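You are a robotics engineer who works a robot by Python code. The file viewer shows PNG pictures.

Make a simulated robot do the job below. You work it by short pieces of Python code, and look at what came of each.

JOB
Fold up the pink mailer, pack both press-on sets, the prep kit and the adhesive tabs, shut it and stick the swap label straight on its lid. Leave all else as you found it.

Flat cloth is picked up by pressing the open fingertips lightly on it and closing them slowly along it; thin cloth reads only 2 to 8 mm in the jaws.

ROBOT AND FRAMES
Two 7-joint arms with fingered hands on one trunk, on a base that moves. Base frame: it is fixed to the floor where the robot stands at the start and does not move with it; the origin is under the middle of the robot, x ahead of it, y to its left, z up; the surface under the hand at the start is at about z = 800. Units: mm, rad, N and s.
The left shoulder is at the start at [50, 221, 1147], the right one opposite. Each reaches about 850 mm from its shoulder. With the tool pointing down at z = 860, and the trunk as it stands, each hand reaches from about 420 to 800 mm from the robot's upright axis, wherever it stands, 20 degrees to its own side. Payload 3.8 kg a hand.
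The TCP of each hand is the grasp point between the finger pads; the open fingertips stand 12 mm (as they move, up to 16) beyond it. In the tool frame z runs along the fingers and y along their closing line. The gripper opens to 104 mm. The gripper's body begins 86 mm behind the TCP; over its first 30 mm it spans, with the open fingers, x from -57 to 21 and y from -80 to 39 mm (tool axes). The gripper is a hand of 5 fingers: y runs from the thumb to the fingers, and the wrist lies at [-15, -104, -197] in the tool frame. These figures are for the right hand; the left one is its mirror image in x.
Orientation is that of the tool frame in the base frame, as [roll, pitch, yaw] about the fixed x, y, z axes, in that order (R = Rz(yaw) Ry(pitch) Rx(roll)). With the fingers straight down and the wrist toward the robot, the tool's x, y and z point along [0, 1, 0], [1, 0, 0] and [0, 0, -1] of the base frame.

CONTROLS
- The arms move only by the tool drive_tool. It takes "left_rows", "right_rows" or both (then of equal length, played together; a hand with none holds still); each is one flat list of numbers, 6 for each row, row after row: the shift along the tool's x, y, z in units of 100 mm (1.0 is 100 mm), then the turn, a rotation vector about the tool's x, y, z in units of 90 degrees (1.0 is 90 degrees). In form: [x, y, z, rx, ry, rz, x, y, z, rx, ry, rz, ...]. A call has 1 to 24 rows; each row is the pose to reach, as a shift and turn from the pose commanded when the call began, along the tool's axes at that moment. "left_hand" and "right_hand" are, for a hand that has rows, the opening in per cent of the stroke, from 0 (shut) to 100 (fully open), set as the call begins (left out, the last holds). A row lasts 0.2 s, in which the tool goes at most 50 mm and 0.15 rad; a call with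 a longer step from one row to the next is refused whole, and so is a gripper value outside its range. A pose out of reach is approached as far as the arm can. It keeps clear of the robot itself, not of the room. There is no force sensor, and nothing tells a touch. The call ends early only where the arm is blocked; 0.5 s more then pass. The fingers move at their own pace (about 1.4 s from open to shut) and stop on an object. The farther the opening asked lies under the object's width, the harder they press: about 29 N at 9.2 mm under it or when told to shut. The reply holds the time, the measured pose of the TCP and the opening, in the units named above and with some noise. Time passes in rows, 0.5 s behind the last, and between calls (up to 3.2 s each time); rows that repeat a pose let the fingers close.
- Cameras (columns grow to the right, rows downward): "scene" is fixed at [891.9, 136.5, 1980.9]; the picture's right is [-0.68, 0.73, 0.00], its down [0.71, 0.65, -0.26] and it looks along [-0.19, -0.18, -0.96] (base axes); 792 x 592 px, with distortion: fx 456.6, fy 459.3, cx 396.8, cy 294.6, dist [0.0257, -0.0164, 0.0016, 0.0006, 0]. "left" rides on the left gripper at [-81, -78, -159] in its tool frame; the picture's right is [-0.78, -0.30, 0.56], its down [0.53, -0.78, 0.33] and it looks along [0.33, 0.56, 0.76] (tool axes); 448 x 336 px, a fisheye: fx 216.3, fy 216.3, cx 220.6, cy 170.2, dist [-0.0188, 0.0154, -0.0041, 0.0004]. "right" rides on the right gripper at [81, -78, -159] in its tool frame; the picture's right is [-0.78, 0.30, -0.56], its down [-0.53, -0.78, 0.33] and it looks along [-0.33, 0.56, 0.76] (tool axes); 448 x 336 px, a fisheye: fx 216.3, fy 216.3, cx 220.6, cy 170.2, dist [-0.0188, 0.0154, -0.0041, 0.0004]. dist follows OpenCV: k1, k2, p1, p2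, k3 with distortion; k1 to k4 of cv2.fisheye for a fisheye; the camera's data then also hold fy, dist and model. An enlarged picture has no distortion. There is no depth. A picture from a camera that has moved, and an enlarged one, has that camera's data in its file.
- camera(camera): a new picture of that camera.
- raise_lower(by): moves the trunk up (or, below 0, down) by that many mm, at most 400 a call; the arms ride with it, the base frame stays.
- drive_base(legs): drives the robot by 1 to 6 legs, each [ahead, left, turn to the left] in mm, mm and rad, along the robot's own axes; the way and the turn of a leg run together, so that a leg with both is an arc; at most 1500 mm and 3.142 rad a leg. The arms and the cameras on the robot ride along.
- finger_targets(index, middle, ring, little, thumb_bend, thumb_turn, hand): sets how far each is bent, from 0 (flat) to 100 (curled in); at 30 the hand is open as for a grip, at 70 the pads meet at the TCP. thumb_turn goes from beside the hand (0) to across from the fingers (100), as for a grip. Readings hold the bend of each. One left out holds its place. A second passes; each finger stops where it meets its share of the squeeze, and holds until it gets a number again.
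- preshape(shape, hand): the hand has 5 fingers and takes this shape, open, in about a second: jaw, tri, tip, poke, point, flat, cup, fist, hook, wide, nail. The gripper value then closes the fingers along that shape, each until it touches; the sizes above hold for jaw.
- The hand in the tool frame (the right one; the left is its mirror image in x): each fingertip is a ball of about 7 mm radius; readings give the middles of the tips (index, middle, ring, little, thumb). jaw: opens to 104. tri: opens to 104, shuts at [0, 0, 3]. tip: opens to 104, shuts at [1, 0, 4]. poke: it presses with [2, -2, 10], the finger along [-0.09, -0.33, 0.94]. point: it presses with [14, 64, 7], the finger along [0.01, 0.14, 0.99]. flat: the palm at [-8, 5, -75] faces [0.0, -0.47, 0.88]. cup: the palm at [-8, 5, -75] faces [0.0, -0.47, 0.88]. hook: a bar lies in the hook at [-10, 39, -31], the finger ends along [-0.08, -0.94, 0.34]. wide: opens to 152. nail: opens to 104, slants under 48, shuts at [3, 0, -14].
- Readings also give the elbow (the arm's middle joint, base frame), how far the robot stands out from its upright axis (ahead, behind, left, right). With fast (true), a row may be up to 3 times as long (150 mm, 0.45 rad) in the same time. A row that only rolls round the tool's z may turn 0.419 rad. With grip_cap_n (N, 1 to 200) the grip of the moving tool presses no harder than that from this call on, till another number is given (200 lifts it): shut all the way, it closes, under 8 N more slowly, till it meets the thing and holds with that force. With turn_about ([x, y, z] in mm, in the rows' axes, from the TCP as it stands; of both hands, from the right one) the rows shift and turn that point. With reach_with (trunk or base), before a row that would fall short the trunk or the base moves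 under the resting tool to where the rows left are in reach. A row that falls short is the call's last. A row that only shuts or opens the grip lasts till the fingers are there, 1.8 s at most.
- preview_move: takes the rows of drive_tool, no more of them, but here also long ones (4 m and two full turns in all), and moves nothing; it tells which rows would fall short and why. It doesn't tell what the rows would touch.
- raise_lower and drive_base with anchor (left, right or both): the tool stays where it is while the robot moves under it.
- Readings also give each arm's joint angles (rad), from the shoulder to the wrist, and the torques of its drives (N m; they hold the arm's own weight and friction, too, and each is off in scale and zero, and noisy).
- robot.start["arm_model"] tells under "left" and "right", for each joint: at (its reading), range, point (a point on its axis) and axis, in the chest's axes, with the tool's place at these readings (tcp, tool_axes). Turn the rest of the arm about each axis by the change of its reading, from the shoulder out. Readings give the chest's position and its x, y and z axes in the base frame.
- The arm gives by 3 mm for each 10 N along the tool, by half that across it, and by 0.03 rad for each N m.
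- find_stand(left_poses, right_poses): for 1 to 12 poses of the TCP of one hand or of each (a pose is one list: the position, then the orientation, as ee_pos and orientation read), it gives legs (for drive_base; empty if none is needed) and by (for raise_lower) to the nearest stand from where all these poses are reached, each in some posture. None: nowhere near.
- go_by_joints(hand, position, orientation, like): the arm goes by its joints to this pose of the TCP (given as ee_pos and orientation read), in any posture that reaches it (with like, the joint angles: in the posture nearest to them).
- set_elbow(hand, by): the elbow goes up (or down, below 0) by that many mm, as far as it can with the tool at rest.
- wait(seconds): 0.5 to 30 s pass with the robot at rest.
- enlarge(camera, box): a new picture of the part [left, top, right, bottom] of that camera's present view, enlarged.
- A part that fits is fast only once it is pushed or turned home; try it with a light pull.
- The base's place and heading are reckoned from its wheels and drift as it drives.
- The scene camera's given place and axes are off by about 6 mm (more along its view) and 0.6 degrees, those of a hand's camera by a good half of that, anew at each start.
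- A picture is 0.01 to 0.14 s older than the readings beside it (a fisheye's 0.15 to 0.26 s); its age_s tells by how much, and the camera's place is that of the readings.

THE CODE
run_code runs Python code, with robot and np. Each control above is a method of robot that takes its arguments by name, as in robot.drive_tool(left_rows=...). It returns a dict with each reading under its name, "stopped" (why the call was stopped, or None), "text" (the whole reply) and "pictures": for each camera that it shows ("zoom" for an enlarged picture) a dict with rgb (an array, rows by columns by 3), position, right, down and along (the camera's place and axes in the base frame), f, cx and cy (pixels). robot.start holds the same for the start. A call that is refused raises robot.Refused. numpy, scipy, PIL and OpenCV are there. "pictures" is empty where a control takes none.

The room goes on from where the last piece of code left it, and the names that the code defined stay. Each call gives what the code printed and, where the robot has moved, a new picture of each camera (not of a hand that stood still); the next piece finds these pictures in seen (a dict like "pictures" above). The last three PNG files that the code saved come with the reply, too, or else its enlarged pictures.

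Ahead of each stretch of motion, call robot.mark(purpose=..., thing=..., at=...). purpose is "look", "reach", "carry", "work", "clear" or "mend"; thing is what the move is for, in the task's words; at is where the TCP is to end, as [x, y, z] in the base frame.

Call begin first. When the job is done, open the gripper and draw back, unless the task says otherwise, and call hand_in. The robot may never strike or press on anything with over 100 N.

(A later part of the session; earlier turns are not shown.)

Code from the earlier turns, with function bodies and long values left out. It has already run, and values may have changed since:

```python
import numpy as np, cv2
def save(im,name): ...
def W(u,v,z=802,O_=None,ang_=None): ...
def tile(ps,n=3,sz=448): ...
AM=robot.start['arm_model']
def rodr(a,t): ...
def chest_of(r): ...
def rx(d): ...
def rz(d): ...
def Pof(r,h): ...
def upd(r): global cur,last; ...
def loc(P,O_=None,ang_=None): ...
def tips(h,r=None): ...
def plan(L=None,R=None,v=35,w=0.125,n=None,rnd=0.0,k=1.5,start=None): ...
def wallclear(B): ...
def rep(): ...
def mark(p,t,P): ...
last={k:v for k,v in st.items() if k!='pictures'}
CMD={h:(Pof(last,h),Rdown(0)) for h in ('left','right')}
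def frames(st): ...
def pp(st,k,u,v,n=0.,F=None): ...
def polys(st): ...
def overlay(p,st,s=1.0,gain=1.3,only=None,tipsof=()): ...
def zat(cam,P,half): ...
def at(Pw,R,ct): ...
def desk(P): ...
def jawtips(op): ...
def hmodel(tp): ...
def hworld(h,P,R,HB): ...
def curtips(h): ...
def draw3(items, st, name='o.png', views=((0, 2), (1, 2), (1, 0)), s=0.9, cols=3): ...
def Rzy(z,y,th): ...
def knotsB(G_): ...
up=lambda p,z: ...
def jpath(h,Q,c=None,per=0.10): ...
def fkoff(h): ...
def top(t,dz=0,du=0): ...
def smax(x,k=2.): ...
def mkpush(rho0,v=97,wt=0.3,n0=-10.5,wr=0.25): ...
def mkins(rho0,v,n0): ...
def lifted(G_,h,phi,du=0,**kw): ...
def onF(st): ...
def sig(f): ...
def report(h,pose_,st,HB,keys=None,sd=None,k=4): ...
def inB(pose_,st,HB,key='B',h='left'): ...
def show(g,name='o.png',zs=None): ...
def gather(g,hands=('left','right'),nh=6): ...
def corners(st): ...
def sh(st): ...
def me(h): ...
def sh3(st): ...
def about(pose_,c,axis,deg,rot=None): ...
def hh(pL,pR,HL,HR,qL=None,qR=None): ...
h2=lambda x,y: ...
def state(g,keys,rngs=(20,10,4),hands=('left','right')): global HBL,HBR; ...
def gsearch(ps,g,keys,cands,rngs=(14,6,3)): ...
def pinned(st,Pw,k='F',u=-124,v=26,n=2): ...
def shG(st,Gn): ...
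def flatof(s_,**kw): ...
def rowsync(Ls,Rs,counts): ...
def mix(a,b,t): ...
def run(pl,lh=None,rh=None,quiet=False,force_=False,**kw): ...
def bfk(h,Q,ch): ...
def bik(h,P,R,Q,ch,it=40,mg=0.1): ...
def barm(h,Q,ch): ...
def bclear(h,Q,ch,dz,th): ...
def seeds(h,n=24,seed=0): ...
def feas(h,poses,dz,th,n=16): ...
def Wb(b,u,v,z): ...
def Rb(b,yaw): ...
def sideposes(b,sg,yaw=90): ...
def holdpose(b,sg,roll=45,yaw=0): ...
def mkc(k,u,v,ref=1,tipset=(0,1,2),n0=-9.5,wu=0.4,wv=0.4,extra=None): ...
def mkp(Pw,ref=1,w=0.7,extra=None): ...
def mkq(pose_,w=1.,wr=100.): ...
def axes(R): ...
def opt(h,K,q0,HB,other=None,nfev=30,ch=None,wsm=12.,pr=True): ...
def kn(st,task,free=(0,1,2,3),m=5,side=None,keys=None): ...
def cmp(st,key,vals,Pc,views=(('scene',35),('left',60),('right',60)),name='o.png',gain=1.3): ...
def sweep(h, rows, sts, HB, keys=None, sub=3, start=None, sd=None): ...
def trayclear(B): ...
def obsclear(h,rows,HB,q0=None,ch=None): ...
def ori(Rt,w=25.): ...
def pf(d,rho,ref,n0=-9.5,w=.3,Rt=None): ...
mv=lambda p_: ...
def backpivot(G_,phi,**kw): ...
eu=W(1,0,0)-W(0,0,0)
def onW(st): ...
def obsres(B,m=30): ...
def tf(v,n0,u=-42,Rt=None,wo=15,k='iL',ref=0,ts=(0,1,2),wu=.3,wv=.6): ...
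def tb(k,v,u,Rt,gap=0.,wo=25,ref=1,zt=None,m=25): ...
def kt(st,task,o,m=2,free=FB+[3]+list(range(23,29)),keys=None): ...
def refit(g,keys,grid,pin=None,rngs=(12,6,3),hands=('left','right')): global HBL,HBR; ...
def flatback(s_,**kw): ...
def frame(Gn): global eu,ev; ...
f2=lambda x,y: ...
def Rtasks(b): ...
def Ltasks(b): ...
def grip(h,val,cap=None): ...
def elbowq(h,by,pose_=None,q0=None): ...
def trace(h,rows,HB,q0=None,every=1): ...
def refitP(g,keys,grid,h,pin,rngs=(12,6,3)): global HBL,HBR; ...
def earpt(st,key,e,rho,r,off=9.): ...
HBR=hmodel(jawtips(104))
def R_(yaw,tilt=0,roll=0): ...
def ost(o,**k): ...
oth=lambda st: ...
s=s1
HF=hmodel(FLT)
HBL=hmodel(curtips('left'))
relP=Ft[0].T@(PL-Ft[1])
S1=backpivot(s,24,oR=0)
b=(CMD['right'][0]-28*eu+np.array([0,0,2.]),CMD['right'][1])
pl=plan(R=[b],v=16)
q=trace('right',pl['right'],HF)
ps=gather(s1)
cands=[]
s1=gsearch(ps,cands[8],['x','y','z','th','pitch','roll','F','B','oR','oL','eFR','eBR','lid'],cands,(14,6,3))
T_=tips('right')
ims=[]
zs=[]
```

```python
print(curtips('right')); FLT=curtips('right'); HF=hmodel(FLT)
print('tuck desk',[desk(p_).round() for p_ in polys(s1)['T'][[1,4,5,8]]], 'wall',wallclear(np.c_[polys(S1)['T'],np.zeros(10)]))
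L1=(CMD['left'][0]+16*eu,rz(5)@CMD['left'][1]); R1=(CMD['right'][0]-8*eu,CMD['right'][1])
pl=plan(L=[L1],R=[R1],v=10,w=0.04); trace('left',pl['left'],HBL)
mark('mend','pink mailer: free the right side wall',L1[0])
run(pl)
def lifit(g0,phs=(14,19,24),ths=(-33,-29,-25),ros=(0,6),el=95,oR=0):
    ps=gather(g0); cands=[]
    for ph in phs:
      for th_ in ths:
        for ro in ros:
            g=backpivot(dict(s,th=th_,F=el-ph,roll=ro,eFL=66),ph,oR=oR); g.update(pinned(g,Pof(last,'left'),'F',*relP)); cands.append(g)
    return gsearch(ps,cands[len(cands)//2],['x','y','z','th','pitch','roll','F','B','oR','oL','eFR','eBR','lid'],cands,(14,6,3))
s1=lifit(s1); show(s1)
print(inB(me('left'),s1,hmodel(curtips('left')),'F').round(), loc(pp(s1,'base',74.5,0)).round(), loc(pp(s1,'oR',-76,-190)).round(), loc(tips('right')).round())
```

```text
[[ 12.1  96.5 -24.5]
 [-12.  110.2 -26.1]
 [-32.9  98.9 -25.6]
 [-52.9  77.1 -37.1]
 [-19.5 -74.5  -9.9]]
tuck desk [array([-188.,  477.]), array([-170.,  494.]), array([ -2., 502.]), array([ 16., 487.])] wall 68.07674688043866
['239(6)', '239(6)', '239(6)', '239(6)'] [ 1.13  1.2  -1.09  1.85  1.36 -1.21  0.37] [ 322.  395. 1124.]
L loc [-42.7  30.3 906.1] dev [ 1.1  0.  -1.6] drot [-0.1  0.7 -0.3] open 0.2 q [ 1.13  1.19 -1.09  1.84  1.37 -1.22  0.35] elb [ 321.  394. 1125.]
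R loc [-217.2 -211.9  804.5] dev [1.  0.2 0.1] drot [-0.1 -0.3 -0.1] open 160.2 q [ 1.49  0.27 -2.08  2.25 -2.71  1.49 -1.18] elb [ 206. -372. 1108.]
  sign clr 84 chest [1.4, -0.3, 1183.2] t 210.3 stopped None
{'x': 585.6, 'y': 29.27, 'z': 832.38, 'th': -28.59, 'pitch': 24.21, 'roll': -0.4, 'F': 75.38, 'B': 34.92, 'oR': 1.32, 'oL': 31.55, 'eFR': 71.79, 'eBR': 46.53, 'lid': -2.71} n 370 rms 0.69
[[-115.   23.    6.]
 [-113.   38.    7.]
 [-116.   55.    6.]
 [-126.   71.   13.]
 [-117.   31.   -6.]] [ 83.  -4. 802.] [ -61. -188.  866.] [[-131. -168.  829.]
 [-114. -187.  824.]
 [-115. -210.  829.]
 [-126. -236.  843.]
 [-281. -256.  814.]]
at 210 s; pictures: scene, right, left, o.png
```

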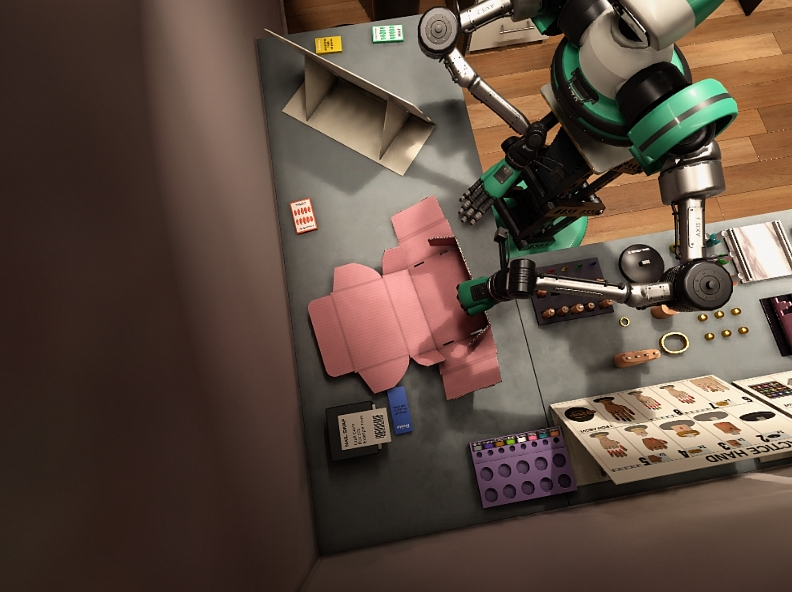

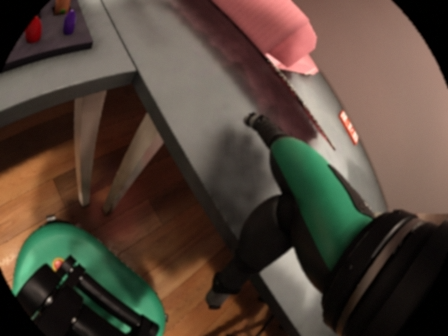

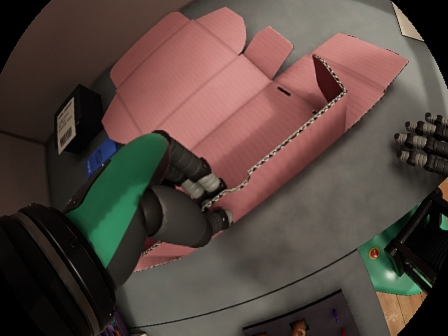

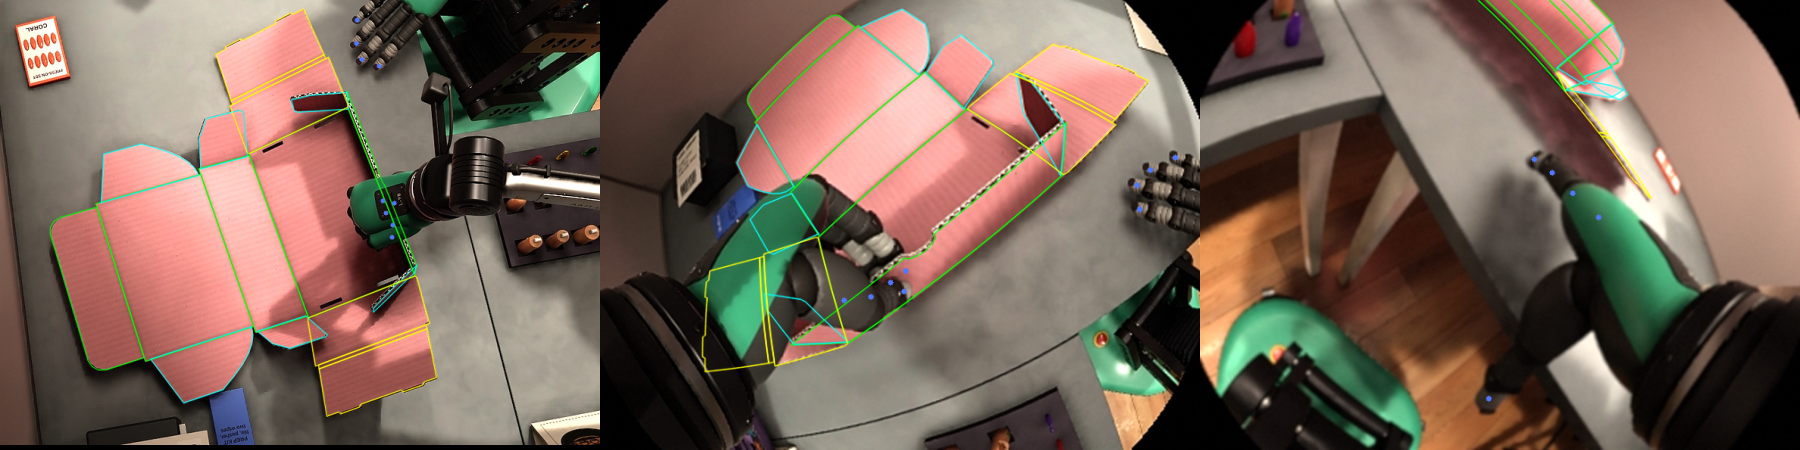

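```python
FLT=curtips('right'); print(FLT); HF=hmodel(FLT); HBL=hmodel(curtips('left'))
s=flatback(s1,oR=0,F=74,B=38); frame(s); print(s)
Ft=frames(dict(backpivot(s,24),F=74))['F']; relP=Ft[0].T@(Pof(last,'left')-Ft[1]); relR=Ft[0].T@CMD['left'][1]; print('relP',relP.round(1),axes(CMD['right'][1]))
S1=backpivot(s,24,oR=1); S2=backpivot(s,14,oR=24); S3=backpivot(s,5,oR=44)
Rt=R_(24,0,0)
K=[kt(S1,tb('oR',-186,-42,Rt,gap=2,zt=822),oth(S1),m=3),
   kt(S2,tb('oR',-184,-40,Rt),oth(S2)),
   kt(S3,tb('oR',-182,-38,R_(30)),oth(S3)),
   kt(ost(62),tb('oR',-180,-34,R_(40,0,0)),oth(s)),
   kt(ost(78),tb('oR',-176,-28,R_(52,0,0)),oth(s)),
   kt(ost(92),tb('oR',-172,-22,R_(64,0,0)),oth(s))]
Q,Ps=opt('right',K,np.array(last['right_joint angles']),HF,nfev=30); print(Q.round(2))
trace('right',Ps,HF)
draw3([(K[i]['st'],[hworld('right',*Ps[i],HF),K[i]['other']]) for i in (0,2,5)],s,s=1.0)
```

```text
[[ 12.1  96.5 -24.5]
 [-11.4 105.5 -18.8]
 [-33.2  96.8 -23.7]
 [-54.   77.8 -38.1]
 [-19.5 -74.5  -9.9]]
{'x': 579.8417475438005, 'y': 32.40232352405617, 'z': 803.0, 'th': -28.5905165208501, 'F': 74, 'eFL': 66, 'eFR': 71.79325025160036, 'B': 38, 'eBL': 57, 'oL': 31.546139043917837, 'rL': 6, 'eBR': 46.52799544230608, 'lid': -2.7138406165635622, 'oR': 0}
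relP [-117.3   28.8    2.8] ('y', [0.92, 0.38, 0.0], 'z', [0.0, -0.0, -1.0])
cost 26
[-146.0, -219.0, 804.0] y [0.91, 0.41, -0.0] z [-0.01, 0.01, -1.0] tip1 [-45.0, -187.0, 822.0] th [-206.0, -268.0, 814.0] ['27:iR -1', '20:iR 3', '26:iR 3'] zmin 806 m 0.25
[-138.0, -230.0, 809.0] y [0.89, 0.46, -0.01] z [-0.02, 0.0, -1.0] tip1 [-38.0, -193.0, 826.0] th [-195.0, -282.0, 820.0] ['8:oR -1', '9:oR 3', '7:oR 8'] zmin 812 m 0.26
[-134.0, -234.0, 817.0] y [0.84, 0.54, -0.01] z [-0.02, 0.0, -1.0] tip1 [-39.0, -187.0, 834.0] th [-186.0, -291.0, 828.0] ['8:iR -1', '9:oR -1', '10:oR 5'] zmin 820 m 0.27
[-121.0, -229.0, 826.0] y [0.76, 0.65, 0.01] z [0.0, 0.01, -1.0] tip1 [-34.0, -169.0, 845.0] th [-165.0, -293.0, 835.0] ['8:iR -1', '9:iR -1', '10:oR 0'] zmin 827 m 0.27
[-104.0, -220.0, 832.0] y [0.65, 0.76, 0.04] z [0.04, 0.02, -1.0] tip1 [-28.0, -147.0, 855.0] th [-138.0, -290.0, 840.0] ['0:oR -1', '10:oR 0', '9:iR 3'] zmin 832 m 0.28
[-87.0, -213.0, 831.0] y [0.52, 0.85, 0.06] z [0.08, 0.02, -1.0] tip1 [-24.0, -129.0, 857.0] th [-110.0, -286.0, 838.0] ['0:oR -1', '10:oR 3', '1:oR 4'] zmin 830 m 0.28
[[ 1.64  0.33 -2.12  2.12 -2.61  1.22 -1.26]
 [ 1.69  0.39 -2.14  2.14 -2.6   1.14 -1.33]
 [ 1.74  0.43 -2.16  2.16 -2.59  1.04 -1.41]
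 [ 1.8   0.45 -2.19  2.14 -2.59  0.9  -1.53]
 [ 1.85  0.44 -2.22  2.09 -2.59  0.75 -1.66]
 [ 1.88  0.42 -2.26  2.02 -2.58  0.59 -1.79]]
['74(9)', '84(9)', '89(12)', '83(12)', '74(12)', '60(13)'] [ 1.79  0.48 -2.17  2.02 -2.54  0.64 -1.92] [ 171. -423. 1193.]
at 210 s; pictures: o.png
```

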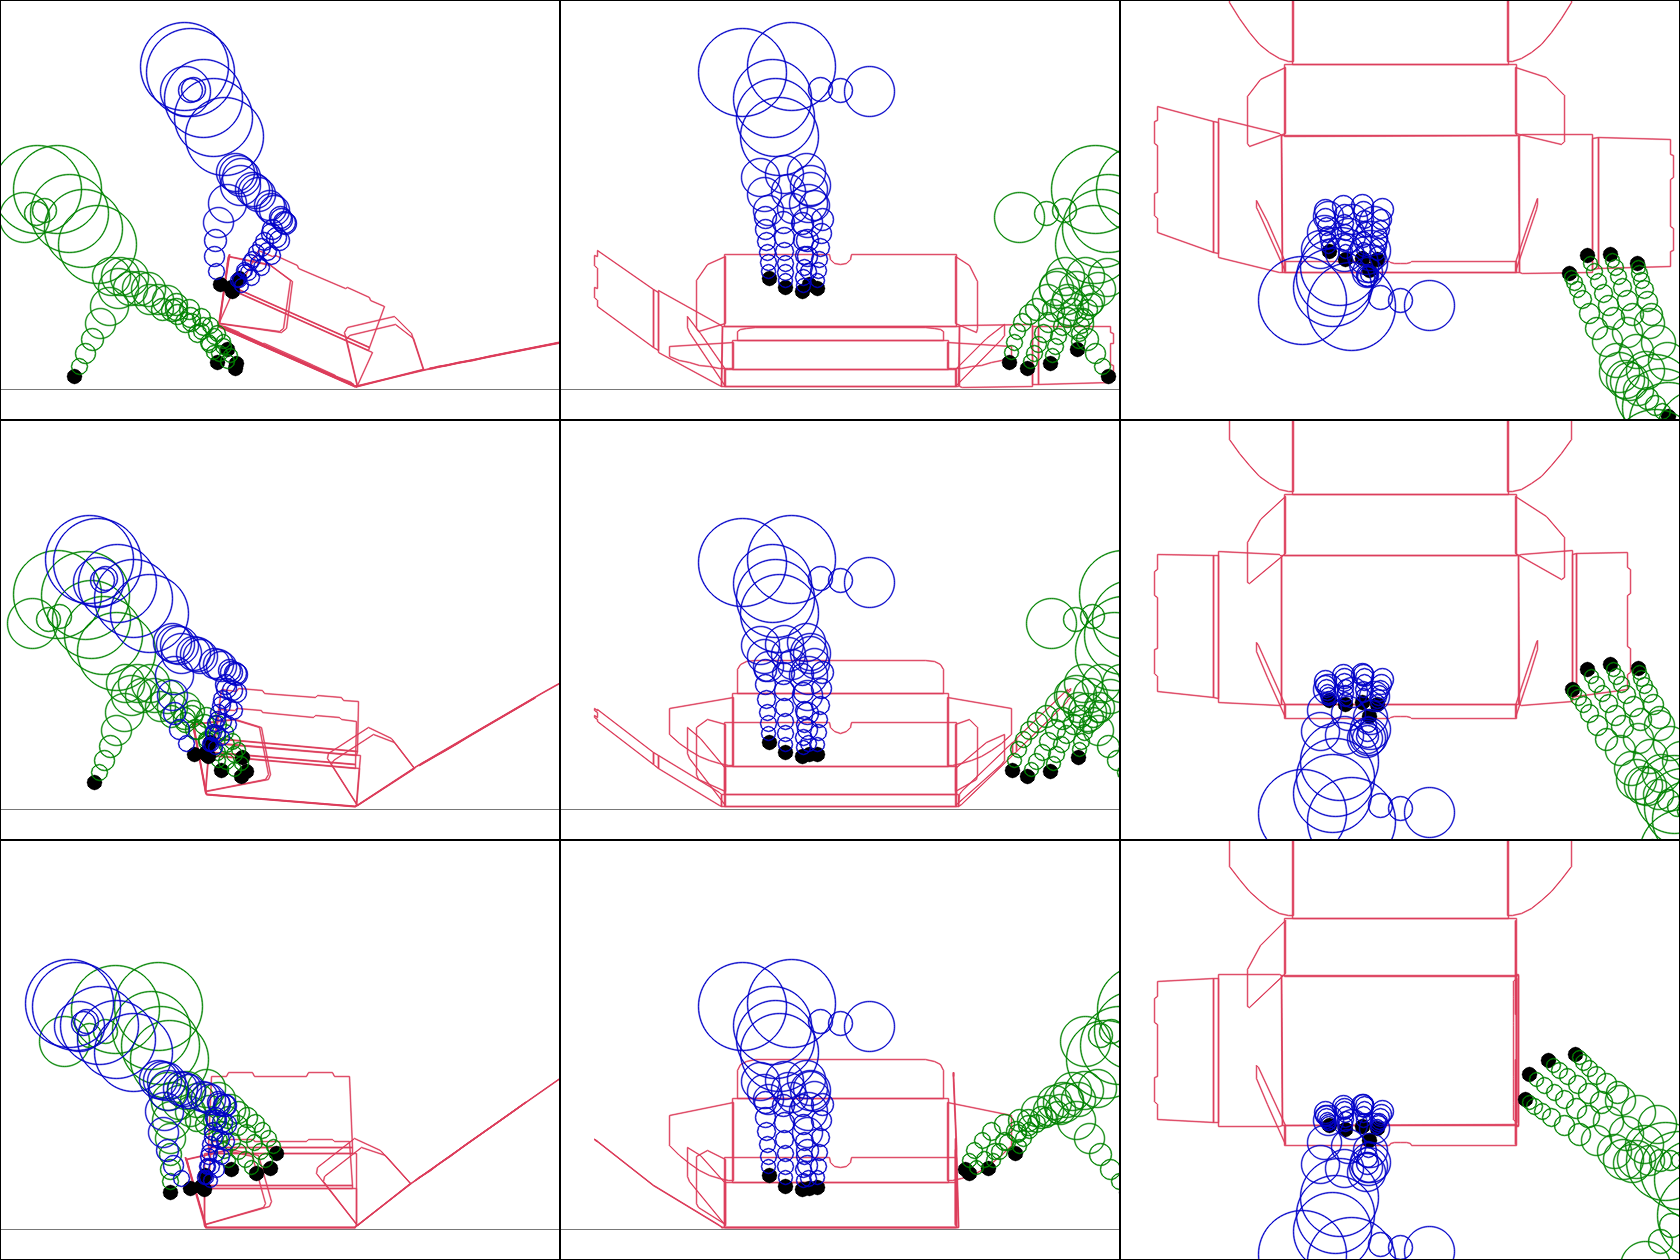

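```python
def up(p,z): return (p[0]+np.array([0,0,z]),p[1])
L0=CMD['left']; Lf=onW(dict(s,F=73)); 
Ls=[L0,L0,onW(dict(backpivot(s,14),F=74)),onW(dict(backpivot(s,5),F=73)),up(Lf,-6)]
Rs=[mix(CMD['right'],Ps[0],0.65),Ps[0],Ps[1],Ps[2],mix(Ps[2],Ps[3],0.5)]
pl=rowsync(Ls,Rs,[2,2,4,4,4]); print(sweep('right',pl['right'][:4],S1,HF)); trace('left',pl['left'],HBL,every=4); print(loc(Ls[-1][0]).round())
mark('work','pink mailer: right side wall',Rs[-1][0])
run(pl)
s1=refit(ost(52),['x','y','z','th','roll','F','B','oR','rR','oL','eFR','eBR'],{'oR':[35,45,55],'th':[s['th']-3,s['th'],s['th']+4,s['th']+8]}); show(s1)
```

```text
['22:iR 40', '28:iR 20', '27:iR 10', '27:iR -1']
['239(6)', '238(6)', '240(6)', '246(6)'] [ 0.82  1.5  -1.21  2.14  0.68 -0.49  0.83] [ 258.  448. 1148.]
[-84.  29. 839.]
L loc [-83.9  26.  843.9] dev [ 0.4 -2.8  5.1] drot [-0.1 -0.1 -0.2] open 0.2 q [ 0.81  1.5  -1.19  2.15  0.71 -0.5   0.8 ] elb [ 258.  447. 1148.]
R loc [-127.8 -234.   821. ] dev [-0.4 -2.1 -0.3] drot [-0.1  0.1  0. ] open 160.3 q [ 1.68  0.49 -2.1   2.15 -2.6   1.01 -1.56] elb [ 168. -424. 1163.]
  sign clr 85 chest [0.1, -1.5, 1183.0] t 214.0 stopped None
{'x': 592.27, 'y': 32.28, 'z': 798.51, 'th': -22.03, 'roll': -0.46, 'F': 68.29, 'B': 35.85, 'oR': 40.1, 'rR': 3.45, 'oL': 31.05, 'eFR': 71.0, 'eBR': 46.64} n 275 rms 0.62
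at 214 s; pictures: scene, right, left, o.png
```

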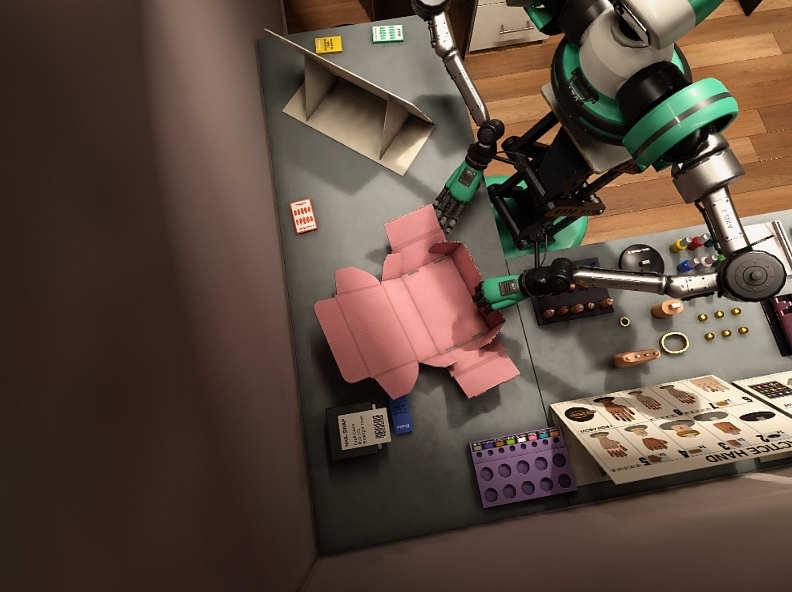

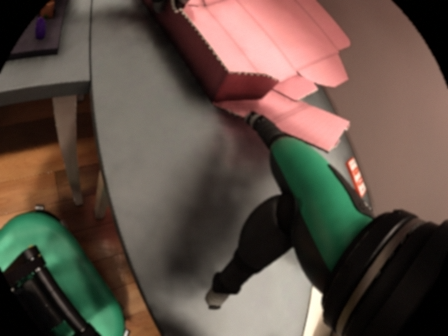

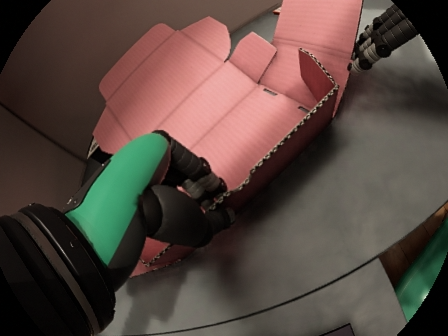

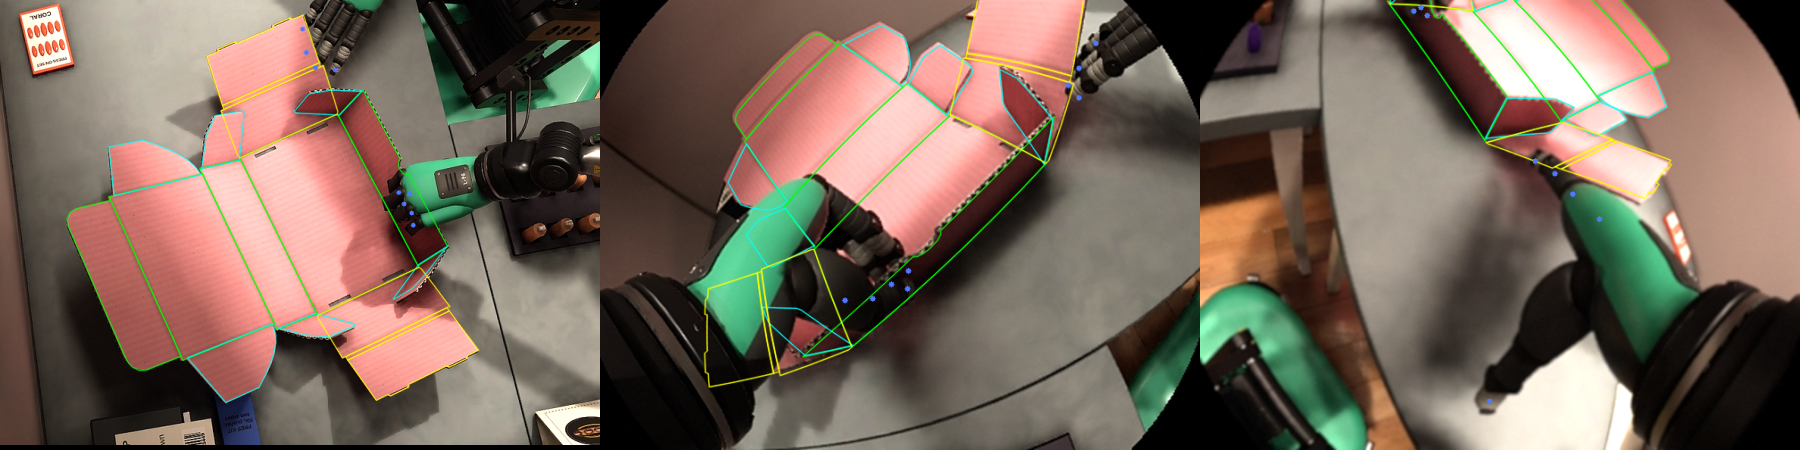

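```python
s=refit(dict(s1,z=803,roll=0),['x','y','th','F','B','oR','rR','oL','eFR','eBR','eFL','eBL','lid'],{'oR':[s1['oR']]}); s.pop('roll'); frame(s)
print(loc(tips('right')).round(), report('right',me('right'),s,HBR), axes(CMD['right'][1]), inB(me('left'),s,HBL,'F').round())
oL_=hworld('left',*me('left'),HBL)
K=[kt(ost(45),tb('oR',-184,-40,R_(28)),oL_),
   kt(ost(55),tb('oR',-182,-28,R_(36)),oL_),
   kt(ost(68),tb('oR',-180,-20,R_(48,0,0)),oL_),
   kt(ost(80),tb('oR',-176,-14,R_(60,0,0)),oL_),
   kt(ost(92),tb('oR',-174,-8,R_(72,0,0)),oL_)]
Q,Ps=opt('right',K,np.array(last['right_joint angles']),HF,nfev=30); print(Q.round(2))
trace('right',Ps,HF)
```

```text
{'x': 594.02, 'y': 34.31, 'th': -22.21, 'F': 69.12, 'B': 36.89, 'oR': 37.06, 'rR': 7.23, 'oL': 32.37, 'eFR': 69.29, 'eBR': 44.6, 'eFL': 63.07, 'eBL': 57.56, 'lid': -4.02} n 312 rms 0.61
[[ -88. -166.  845.]
 [ -67. -182.  841.]
 [ -65. -205.  844.]
 [ -72. -232.  858.]
 [-220. -280.  831.]] ['16:sR -3', '1:oR -1', '15:iR 2', '0:oR 4'] ('y', [0.86, 0.51, -0.0], 'z', [-0.01, 0.01, -1.0]) [[-115.   21.    2.]
 [-114.   37.    3.]
 [-119.   53.    2.]
 [-124.   69.   13.]
 [-119.   29.   -9.]]
cost 41
[-141.0, -235.0, 809.0] y [0.85, 0.52, -0.03] z [-0.04, -0.0, -1.0] tip1 [-44.0, -189.0, 825.0] th [-194.0, -290.0, 822.0] ['8:iR -1', '9:sR -1', '10:oR 4'] zmin 814 m 0.23
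[-118.0, -234.0, 820.0] y [0.78, 0.62, -0.01] z [-0.01, -0.01, -1.0] tip1 [-28.0, -178.0, 838.0] th [-164.0, -296.0, 831.0] ['8:iR -2', '9:sR -1', '7:iR -1'] zmin 823 m 0.20
[-100.0, -229.0, 832.0] y [0.69, 0.73, 0.02] z [0.03, -0.0, -1.0] tip1 [-19.0, -160.0, 852.0] th [-137.0, -297.0, 841.0] ['10:oR -1', '9:iR -0', '0:oR 0'] zmin 833 m 0.17
[-84.0, -223.0, 835.0] y [0.58, 0.82, 0.03] z [0.07, -0.02, -1.0] tip1 [-16.0, -143.0, 857.0] th [-112.0, -295.0, 844.0] ['0:oR -1', '10:oR 0', '9:sR 3'] zmin 837 m 0.14
[-69.0, -217.0, 836.0] y [0.46, 0.89, 0.02] z [0.13, -0.04, -0.99] tip1 [-13.0, -128.0, 859.0] th [-88.0, -291.0, 847.0] ['0:oR -1', '1:oR 2', '10:oR 2'] zmin 840 m 0.11
[[ 1.91  0.35 -2.33  2.07 -2.54  0.77 -1.4 ]
 [ 1.96  0.35 -2.36  2.01 -2.52  0.63 -1.52]
 [ 2.01  0.34 -2.39  1.96 -2.5   0.48 -1.65]
 [ 2.04  0.3  -2.42  1.9  -2.48  0.36 -1.77]
 [ 2.06  0.24 -2.45  1.83 -2.46  0.27 -1.89]]
['68(12)', '55(13)', '43(13)', '33(13)', '27(13)'] [ 1.92  0.38 -2.28  1.83 -2.26  0.4  -2.27] [ 184. -403. 1227.]
at 214 s; pictures: 1970_zoom.png, 1971_zoom.png, 1972_zoom.png
```

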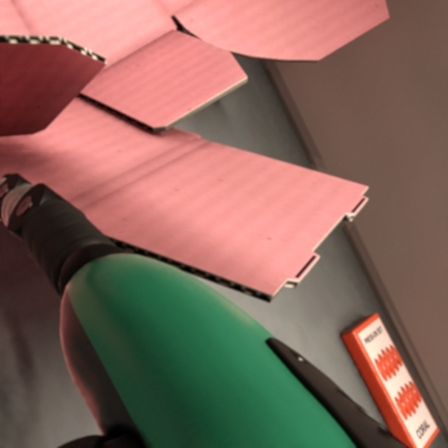

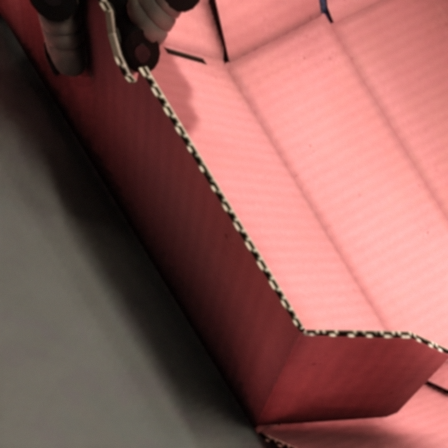

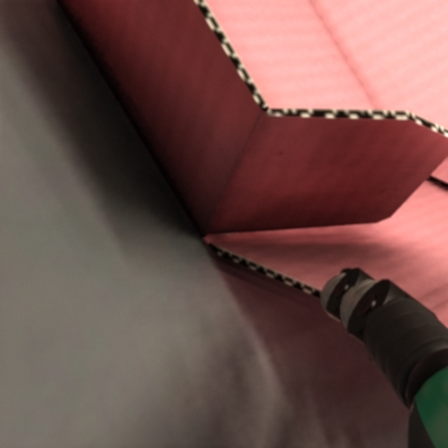

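```python
J=jawtips(104); hd=np.degrees(-0.368)
def rollposes(b,yaw=85,tilt=0):
    R=Rb(b,yaw)@rx(tilt); return [at(Wb(b,0,v_,z_),R,J[1]) for v_,z_ in ((-130,925),(-85,918),(-66,885),(-70,840),(-95,825))]+[(Wb(b,-10,-115,830),R)]
def presposes(b,yaw=-15):
    return [at(Wb(b,108,140,885),Rb(b,yaw)@rx(15),[11,83,-12]),at(Wb(b,65,130,890),Rb(b,yaw)@rx(0),[11,83,-12]),at(Wb(b,32,125,880),Rb(b,yaw)@rx(-10),[11,59,3])]
for b in (s,dict(x=585,y=40,th=-26),dict(x=575,y=40,th=-30),dict(x=575,y=55,th=-30),dict(x=590,y=55,th=-28)):
    print([round(b[k]) for k in ('x','y','th')],'R85',feas('right',rollposes(b),30,hd)[0].round(),'R70',feas('right',rollposes(b,70),30,hd)[0].round(),'L',feas('left',presposes(b),30,hd)[0].round(),feas('left',presposes(b,15),30,hd)[0].round())
print(AM['right']['range'])
```

```text
[594, 34, -22] R85 [88. 99. 97. 66. 44. 59.] R70 [82. 99. 99. 38. 20. 22.] L [99. 99. 99.] [99. 99. 99.]
[585, 40, -26] R85 [80. 99. 99. 74. 48. 69.] R70 [80. 96. 81. 51. 36. 76.] L [99. 99. 99.] [99. 99. 99.]
[575, 40, -30] R85 [68. 99. 99. 75. 50. 75.] R70 [93. 98. 99. 97. 71. 61.] L [99. 99. 99.] [99. 99. 99.]
[575, 55, -30] R85 [82. 99. 99. 88. 60. 84.] R70 [99. 99. 99. 99. 84. 85.] L [99. 99. 99.] [99. 99. 99.]
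[590, 55, -28] R85 [89. 99. 99. 85. 62. 76.] R70 [96. 99. 99. 71. 69. 56.] L [99. 99. 99.] [99. 99. 99.]
[[-1.15192, 2.96706], [-0.40143, 2.56563], [-2.56563, 2.56563], [0.03491, 2.51327], [-2.86234, 2.86234], [-2.00713, 2.00713], [-3.00197, 3.00197]]
at 214 s; pictures: none, as the robot has not moved
```

```python
FT2=FLT.copy(); FT2[0]=[9,77,-6]; H2=hmodel(FT2); B=hworld('right',*me('right'),H2); print(loc(B[0,:3]).round(),report('right',me('right'),s,H2,k=5))
mark('work','pink mailer: right side wall',CMD['right'][0])
upd(robot.finger_targets(index=17,hand='right')); FT2=curtips('right'); print(FT2); H2=hmodel(FT2)
s=refit(s,['x','y','th','F','B','oR','rR','eFR','eBR'],{'oR':[s['oR']]}); frame(s)
K=[kt(ost(48),tb('oR',-183,-48,R_(32)),oL_),
   kt(ost(58),tb('oR',-182,-36,R_(38)),oL_),
   kt(ost(70),tb('oR',-180,-28,R_(46,0,0)),oL_),
   kt(ost(82),tb('oR',-178,-24,R_(54,0,0)),oL_),
   kt(ost(94),tb('oR',-176,-22,R_(60,0,0)),oL_)]
Q,Ps=opt('right',K,np.array(last['right_joint angles']),H2,nfev=30); print(Q.round(2))
trace('right',Ps,H2)
```

```text
[-104. -179.  827.] ['16:sR -2', '1:oR 0', '15:iR 3', '21:iR 5', '20:iR 7']
[[  7.8  75.8  -5.9]
 [-11.8 113.4 -29.9]
 [-33.2  96.8 -23.7]
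 [-53.4  77.1 -38. ]
 [-19.5 -74.5  -9.9]]
{'x': 593.72, 'y': 34.62, 'th': -22.28, 'F': 69.62, 'B': 36.54, 'oR': 47.18, 'rR': 0.11, 'eFR': 70.69, 'eBR': 48.65} n 290 rms 0.65
cost 12
[-150.0, -224.0, 818.0] y [0.82, 0.57, -0.03] z [-0.04, 0.0, -1.0] tip1 [-49.0, -169.0, 845.0] th [-199.0, -283.0, 830.0] ['14:iR -1', '15:iR -1', '16:oR -0'] zmin 815 m 0.28
[-131.0, -223.0, 824.0] y [0.77, 0.64, -0.01] z [-0.02, 0.0, -1.0] tip1 [-35.0, -159.0, 852.0] th [-175.0, -285.0, 834.0] ['1:oR -1', '16:oR 1', '15:iR 2'] zmin 822 m 0.26
[-116.0, -220.0, 827.0] y [0.7, 0.72, 0.01] z [0.01, 0.01, -1.0] tip1 [-28.0, -147.0, 858.0] th [-154.0, -287.0, 836.0] ['1:oR -1', '16:oR 3', '15:sR 7'] zmin 826 m 0.23
[-104.0, -216.0, 828.0] y [0.62, 0.79, 0.03] z [0.03, 0.01, -1.0] tip1 [-25.0, -135.0, 861.0] th [-135.0, -287.0, 836.0] ['1:eFR -1', '16:oR 5', '15:oR 12'] zmin 828 m 0.20
[-92.0, -211.0, 826.0] y [0.54, 0.84, 0.04] z [0.05, 0.02, -1.0] tip1 [-23.0, -123.0, 861.0] th [-117.0, -285.0, 833.0] ['1:oR -1', '16:oR 7', '15:oR 16'] zmin 826 m 0.17
[[ 1.89  0.37 -2.28  2.09 -2.52  0.78 -1.48]
 [ 1.93  0.37 -2.31  2.04 -2.51  0.67 -1.56]
 [ 1.96  0.36 -2.34  1.99 -2.51  0.55 -1.65]
 [ 1.98  0.34 -2.37  1.94 -2.5   0.43 -1.74]
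 [ 1.99  0.31 -2.4   1.87 -2.5   0.32 -1.81]]
['73(12)', '65(12)', '53(13)', '41(13)', '31(13)'] [ 1.84  0.43 -2.23  1.87 -2.33  0.43 -2.14] [ 178. -414. 1206.]
at 216 s; pictures: scene, right, 1994_zoom.png, 1995_zoom.png, 1996_zoom.png
```

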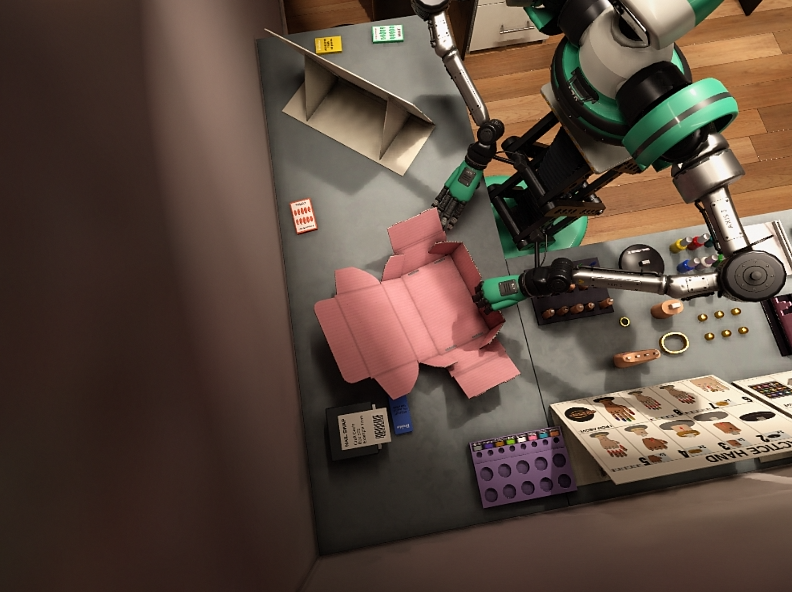

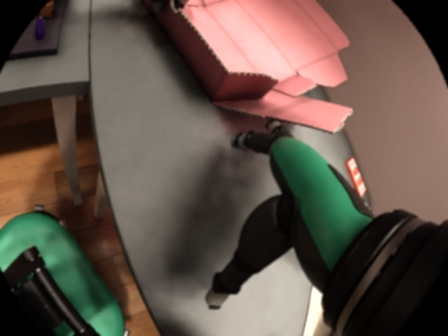

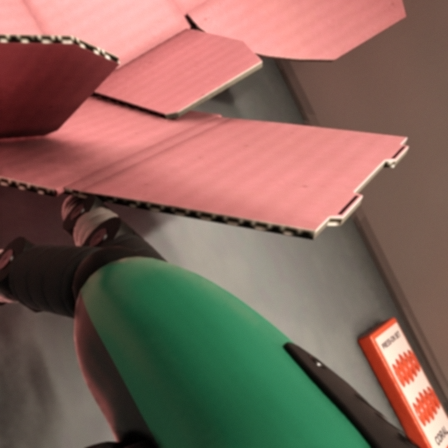

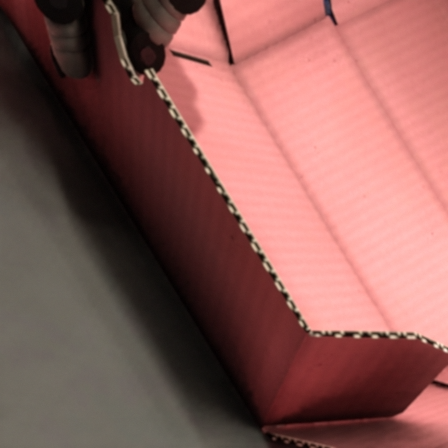

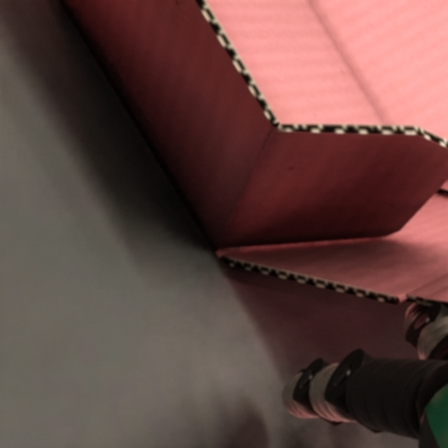

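```python
wps=[mix(Ps[0],Ps[1],0.3)]+Ps[1:]
pl=plan(R=wps,L=[up(CMD['left'],-2)],v=12,w=0.07,rnd=0.5); print(len(pl['right']))
mark('work','pink mailer: right side wall',wps[-1][0])
run(pl)
s1=refit(ost(90),['x','y','th','F','B','oR','rR','oL','eFR','eBR'],{'oR':[70,80,92],'th':[s['th'],s['th']+4]}); show(s1); print(curtips('right'))
```

```text
9
L loc [-92.   28.8 843.6] dev [ 0.6 -1.7  6.8] drot [-0.3 -0.3 -0.1] open 0.2 q [ 0.81  1.5  -1.19  2.14  0.69 -0.49  0.82] elb [ 260.  447. 1151.]
R loc [ -90.8 -212.5  825.8] dev [ 1.7 -1.1 -0.2] drot [-0.5 -0.4 -0.5] open 137.9 q [ 1.8   0.46 -2.18  1.87 -2.33  0.47 -2.19] elb [ 174. -419. 1198.]
  sign clr 28 chest [-1.1, -1.6, 1185.2] t 217.8 stopped None
{'x': 595.2, 'y': 34.3, 'th': -21.77, 'F': 67.87, 'B': 37.14, 'oR': 90.68, 'rR': 2.12, 'oL': 32.73, 'eFR': 89.3, 'eBR': 77.02} n 247 rms 0.61
[[  8.4  75.3  -5.3]
 [ -8.2 103.7 -17.1]
 [-32.1  96.9 -24. ]
 [-54.6  78.3 -37.9]
 [-19.5 -74.5  -9.9]]
at 218 s; pictures: scene, right, o.png
```

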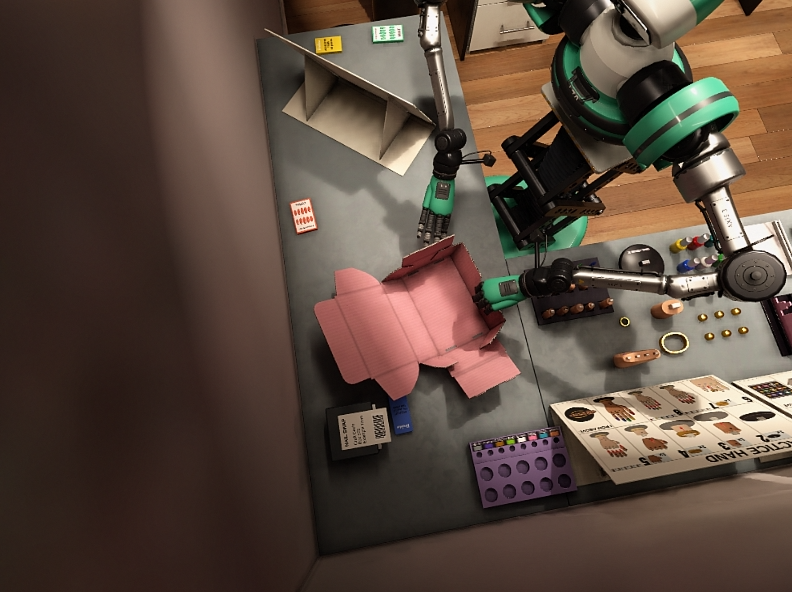

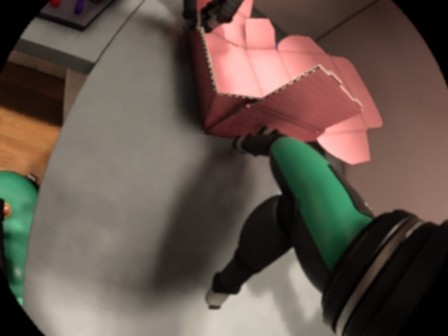

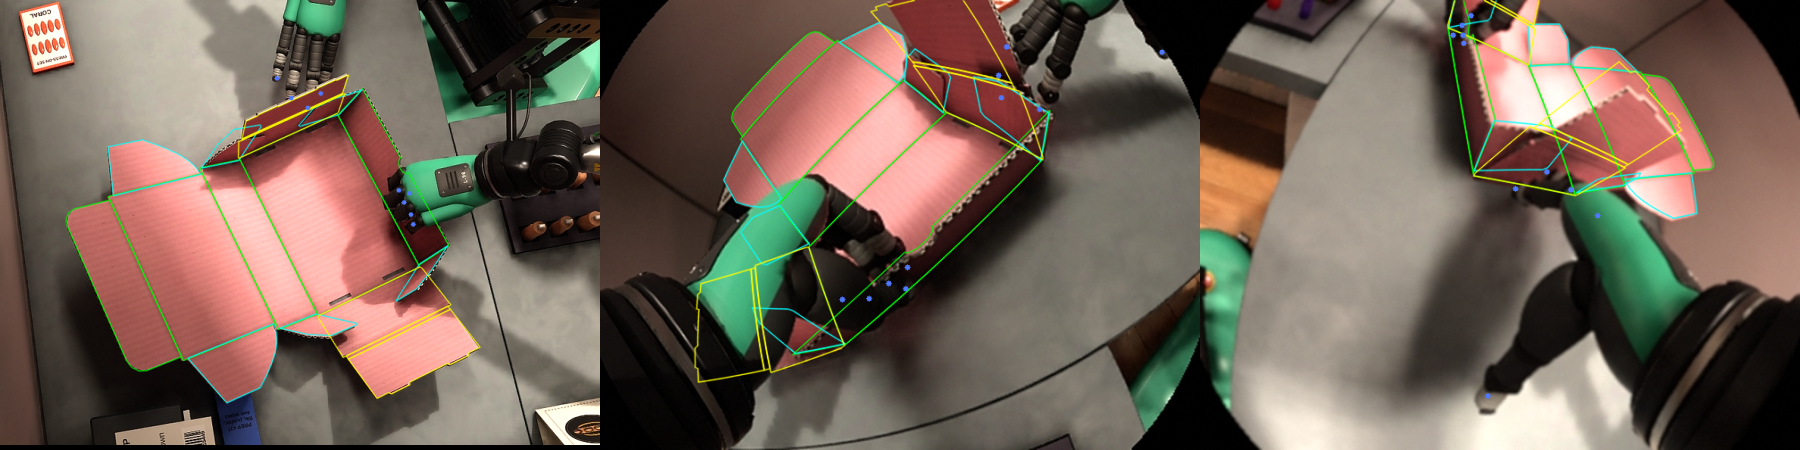

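```python
s=refit(dict(s1,oR=82,eFR=84,eBR=80,rR=0),['x','y','th','F','B','oR','rR','eFR','eBR'],{'oR':[78,82,85]},rngs=(6,4,3)); frame(s); show(s)
H2=hmodel(curtips('right')); print(inB(me('right'),s,H2,'oR','right').round(), axes(CMD['right'][1]))
hz=W(0,-118.5,803)
for o in (108,64):
    p_=about(CMD['right'],hz,eu,-(o-s['oR']),rot=0); p_=(p_[0]+(CMD['right'][0]*0),p_[1])
    T1=hworld('right',*CMD['right'],H2)[1,:3]; T2=hz+rodr(eu,-np.radians(o-s['oR']))@(T1-hz); p_=(CMD['right'][0]+T2-T1,CMD['right'][1])
    print(o,loc(T2).round(),report('right',p_,dict(s,oR=o),H2,keys=['oR','sR','iR'],sd={'oR':-1,'iR':-1})); trace('right',[p_],H2)
```

```text
{'x': 594.94, 'y': 34.52, 'th': -21.82, 'F': 68.16, 'B': 36.96, 'oR': 86.81, 'rR': -11.25, 'eFR': 81.55, 'eBR': 74.43} n 209 rms 0.69
[[ -60. -151.  -25.]
 [ -31. -164.   -9.]
 [ -15. -172.  -28.]
 [  -7. -188.  -55.]
 [-119. -158. -165.]] ('y', [0.54, 0.84, 0.04], 'z', [0.05, 0.02, -1.0])
108 [ -33. -112.  848.] ['1:oR -1', '16:oR 7', '0:oR 9', '10:oR 12']
['36(12)'] [ 1.79  0.4  -2.17  1.84 -2.3   0.47 -2.19] [ 183. -408. 1195.]
64 [ -33. -145.  840.] ['1:oR -1', '16:oR 1', '15:oR 5', '7:iR 6']
['24(13)'] [ 1.79  0.5  -2.21  1.88 -2.34  0.44 -2.21] [ 165. -428. 1194.]
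at 218 s; pictures: o.png
```

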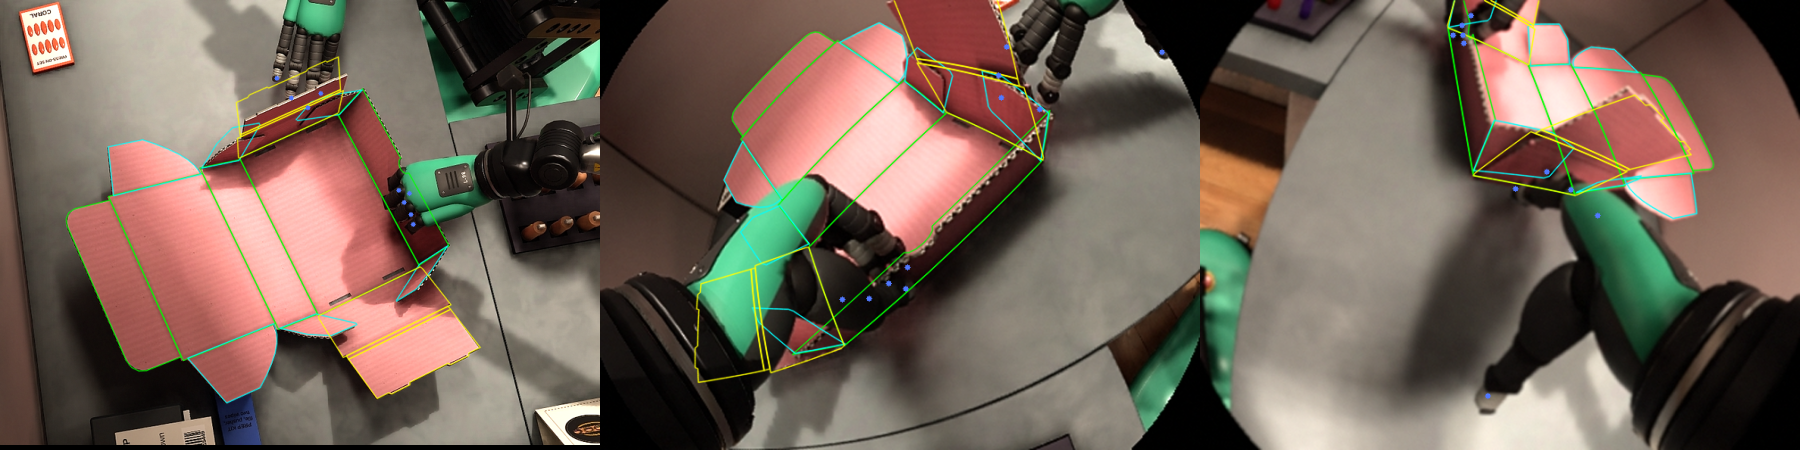

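```python
s=dict(s,rR=0,oR=86); M1=curtips('right')[1]; Rr=CMD['right'][1]
def onflap(o,r,u=-30,n=-9.,sg=-1,st=None): return pp(dict(st or s,**{'oR' if sg<0 else 'oL':o}),'oR' if sg<0 else 'oL',u,sg*(118.5+r),n)
wps=[at(onflap(o,r),Rr,M1) for o,r in ((98,56),(111,62))]
back_=[at(onflap(88,64),Rr,M1),at(onflap(64,64),Rr,[-11.5,108,-23])]
pl=plan(R=wps,v=11); pl2=plan(R=back_,v=20,start={'right':wps[-1]}); pl={'right':pl['right']+pl2['right']}
trace('right',pl['right'],H2); print(report('right',back_[-1],dict(s,oR=64),H2,keys=['oR','sR','iR'],sd={'oR':-1,'iR':-1}))
mark('work','pink mailer: right side wall',back_[-1][0])
run(pl)
s1=refit(dict(s,oR=64,eFR=75,eBR=62),['x','y','th','F','B','oR','rR','eFR','eBR','eFL','oL'],{'oR':[58,66,74],'th':[s['th'],s['th']+3]}); show(s1); print(curtips('right'))
```

```text
['31(13)', '33(13)', '37(13)', '41(12)', '41(12)', '40(13)', '35(13)', '31(13)', '28(13)', '26(73)'] [ 1.83  0.53 -2.22  1.92 -2.31  0.43 -2.23] [ 156. -436. 1204.]
['1:oR 4', '16:oR 7', '15:sR 10', '14:iR 14']
L loc [-92.8  29.7 843.4] dev [ 0.7 -1.3  6.6] drot [-0.3 -0.2 -0. ] open 0.2 q [ 0.81  1.5  -1.19  2.14  0.69 -0.49  0.82] elb [ 260.  447. 1151.]
R loc [ -96.3 -239.6  829.6] dev [ 0.9 -1.1  0.8] drot [-0.4 -0.5  0.1] open 137.9 q [ 1.83  0.55 -2.21  1.94 -2.33  0.45 -2.24] elb [ 157. -439. 1203.]
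  sign clr 25 chest [-0.9, -1.2, 1185.1] t 220.4 stopped None
{'x': 595.59, 'y': 34.7, 'th': -21.78, 'F': 67.21, 'B': 37.68, 'oR': 71.3, 'rR': 0.34, 'eFR': 81.51, 'eBR': 55.88, 'eFL': 63.16, 'oL': 33.07} n 248 rms 0.55
[[  8.4  75.3  -5.3]
 [-11.9 104.6 -17.1]
 [-33.7  98.  -24.1]
 [-54.6  78.3 -37.9]
 [-19.5 -74.5  -9.9]]
at 221 s; pictures: scene, right, o.png
```

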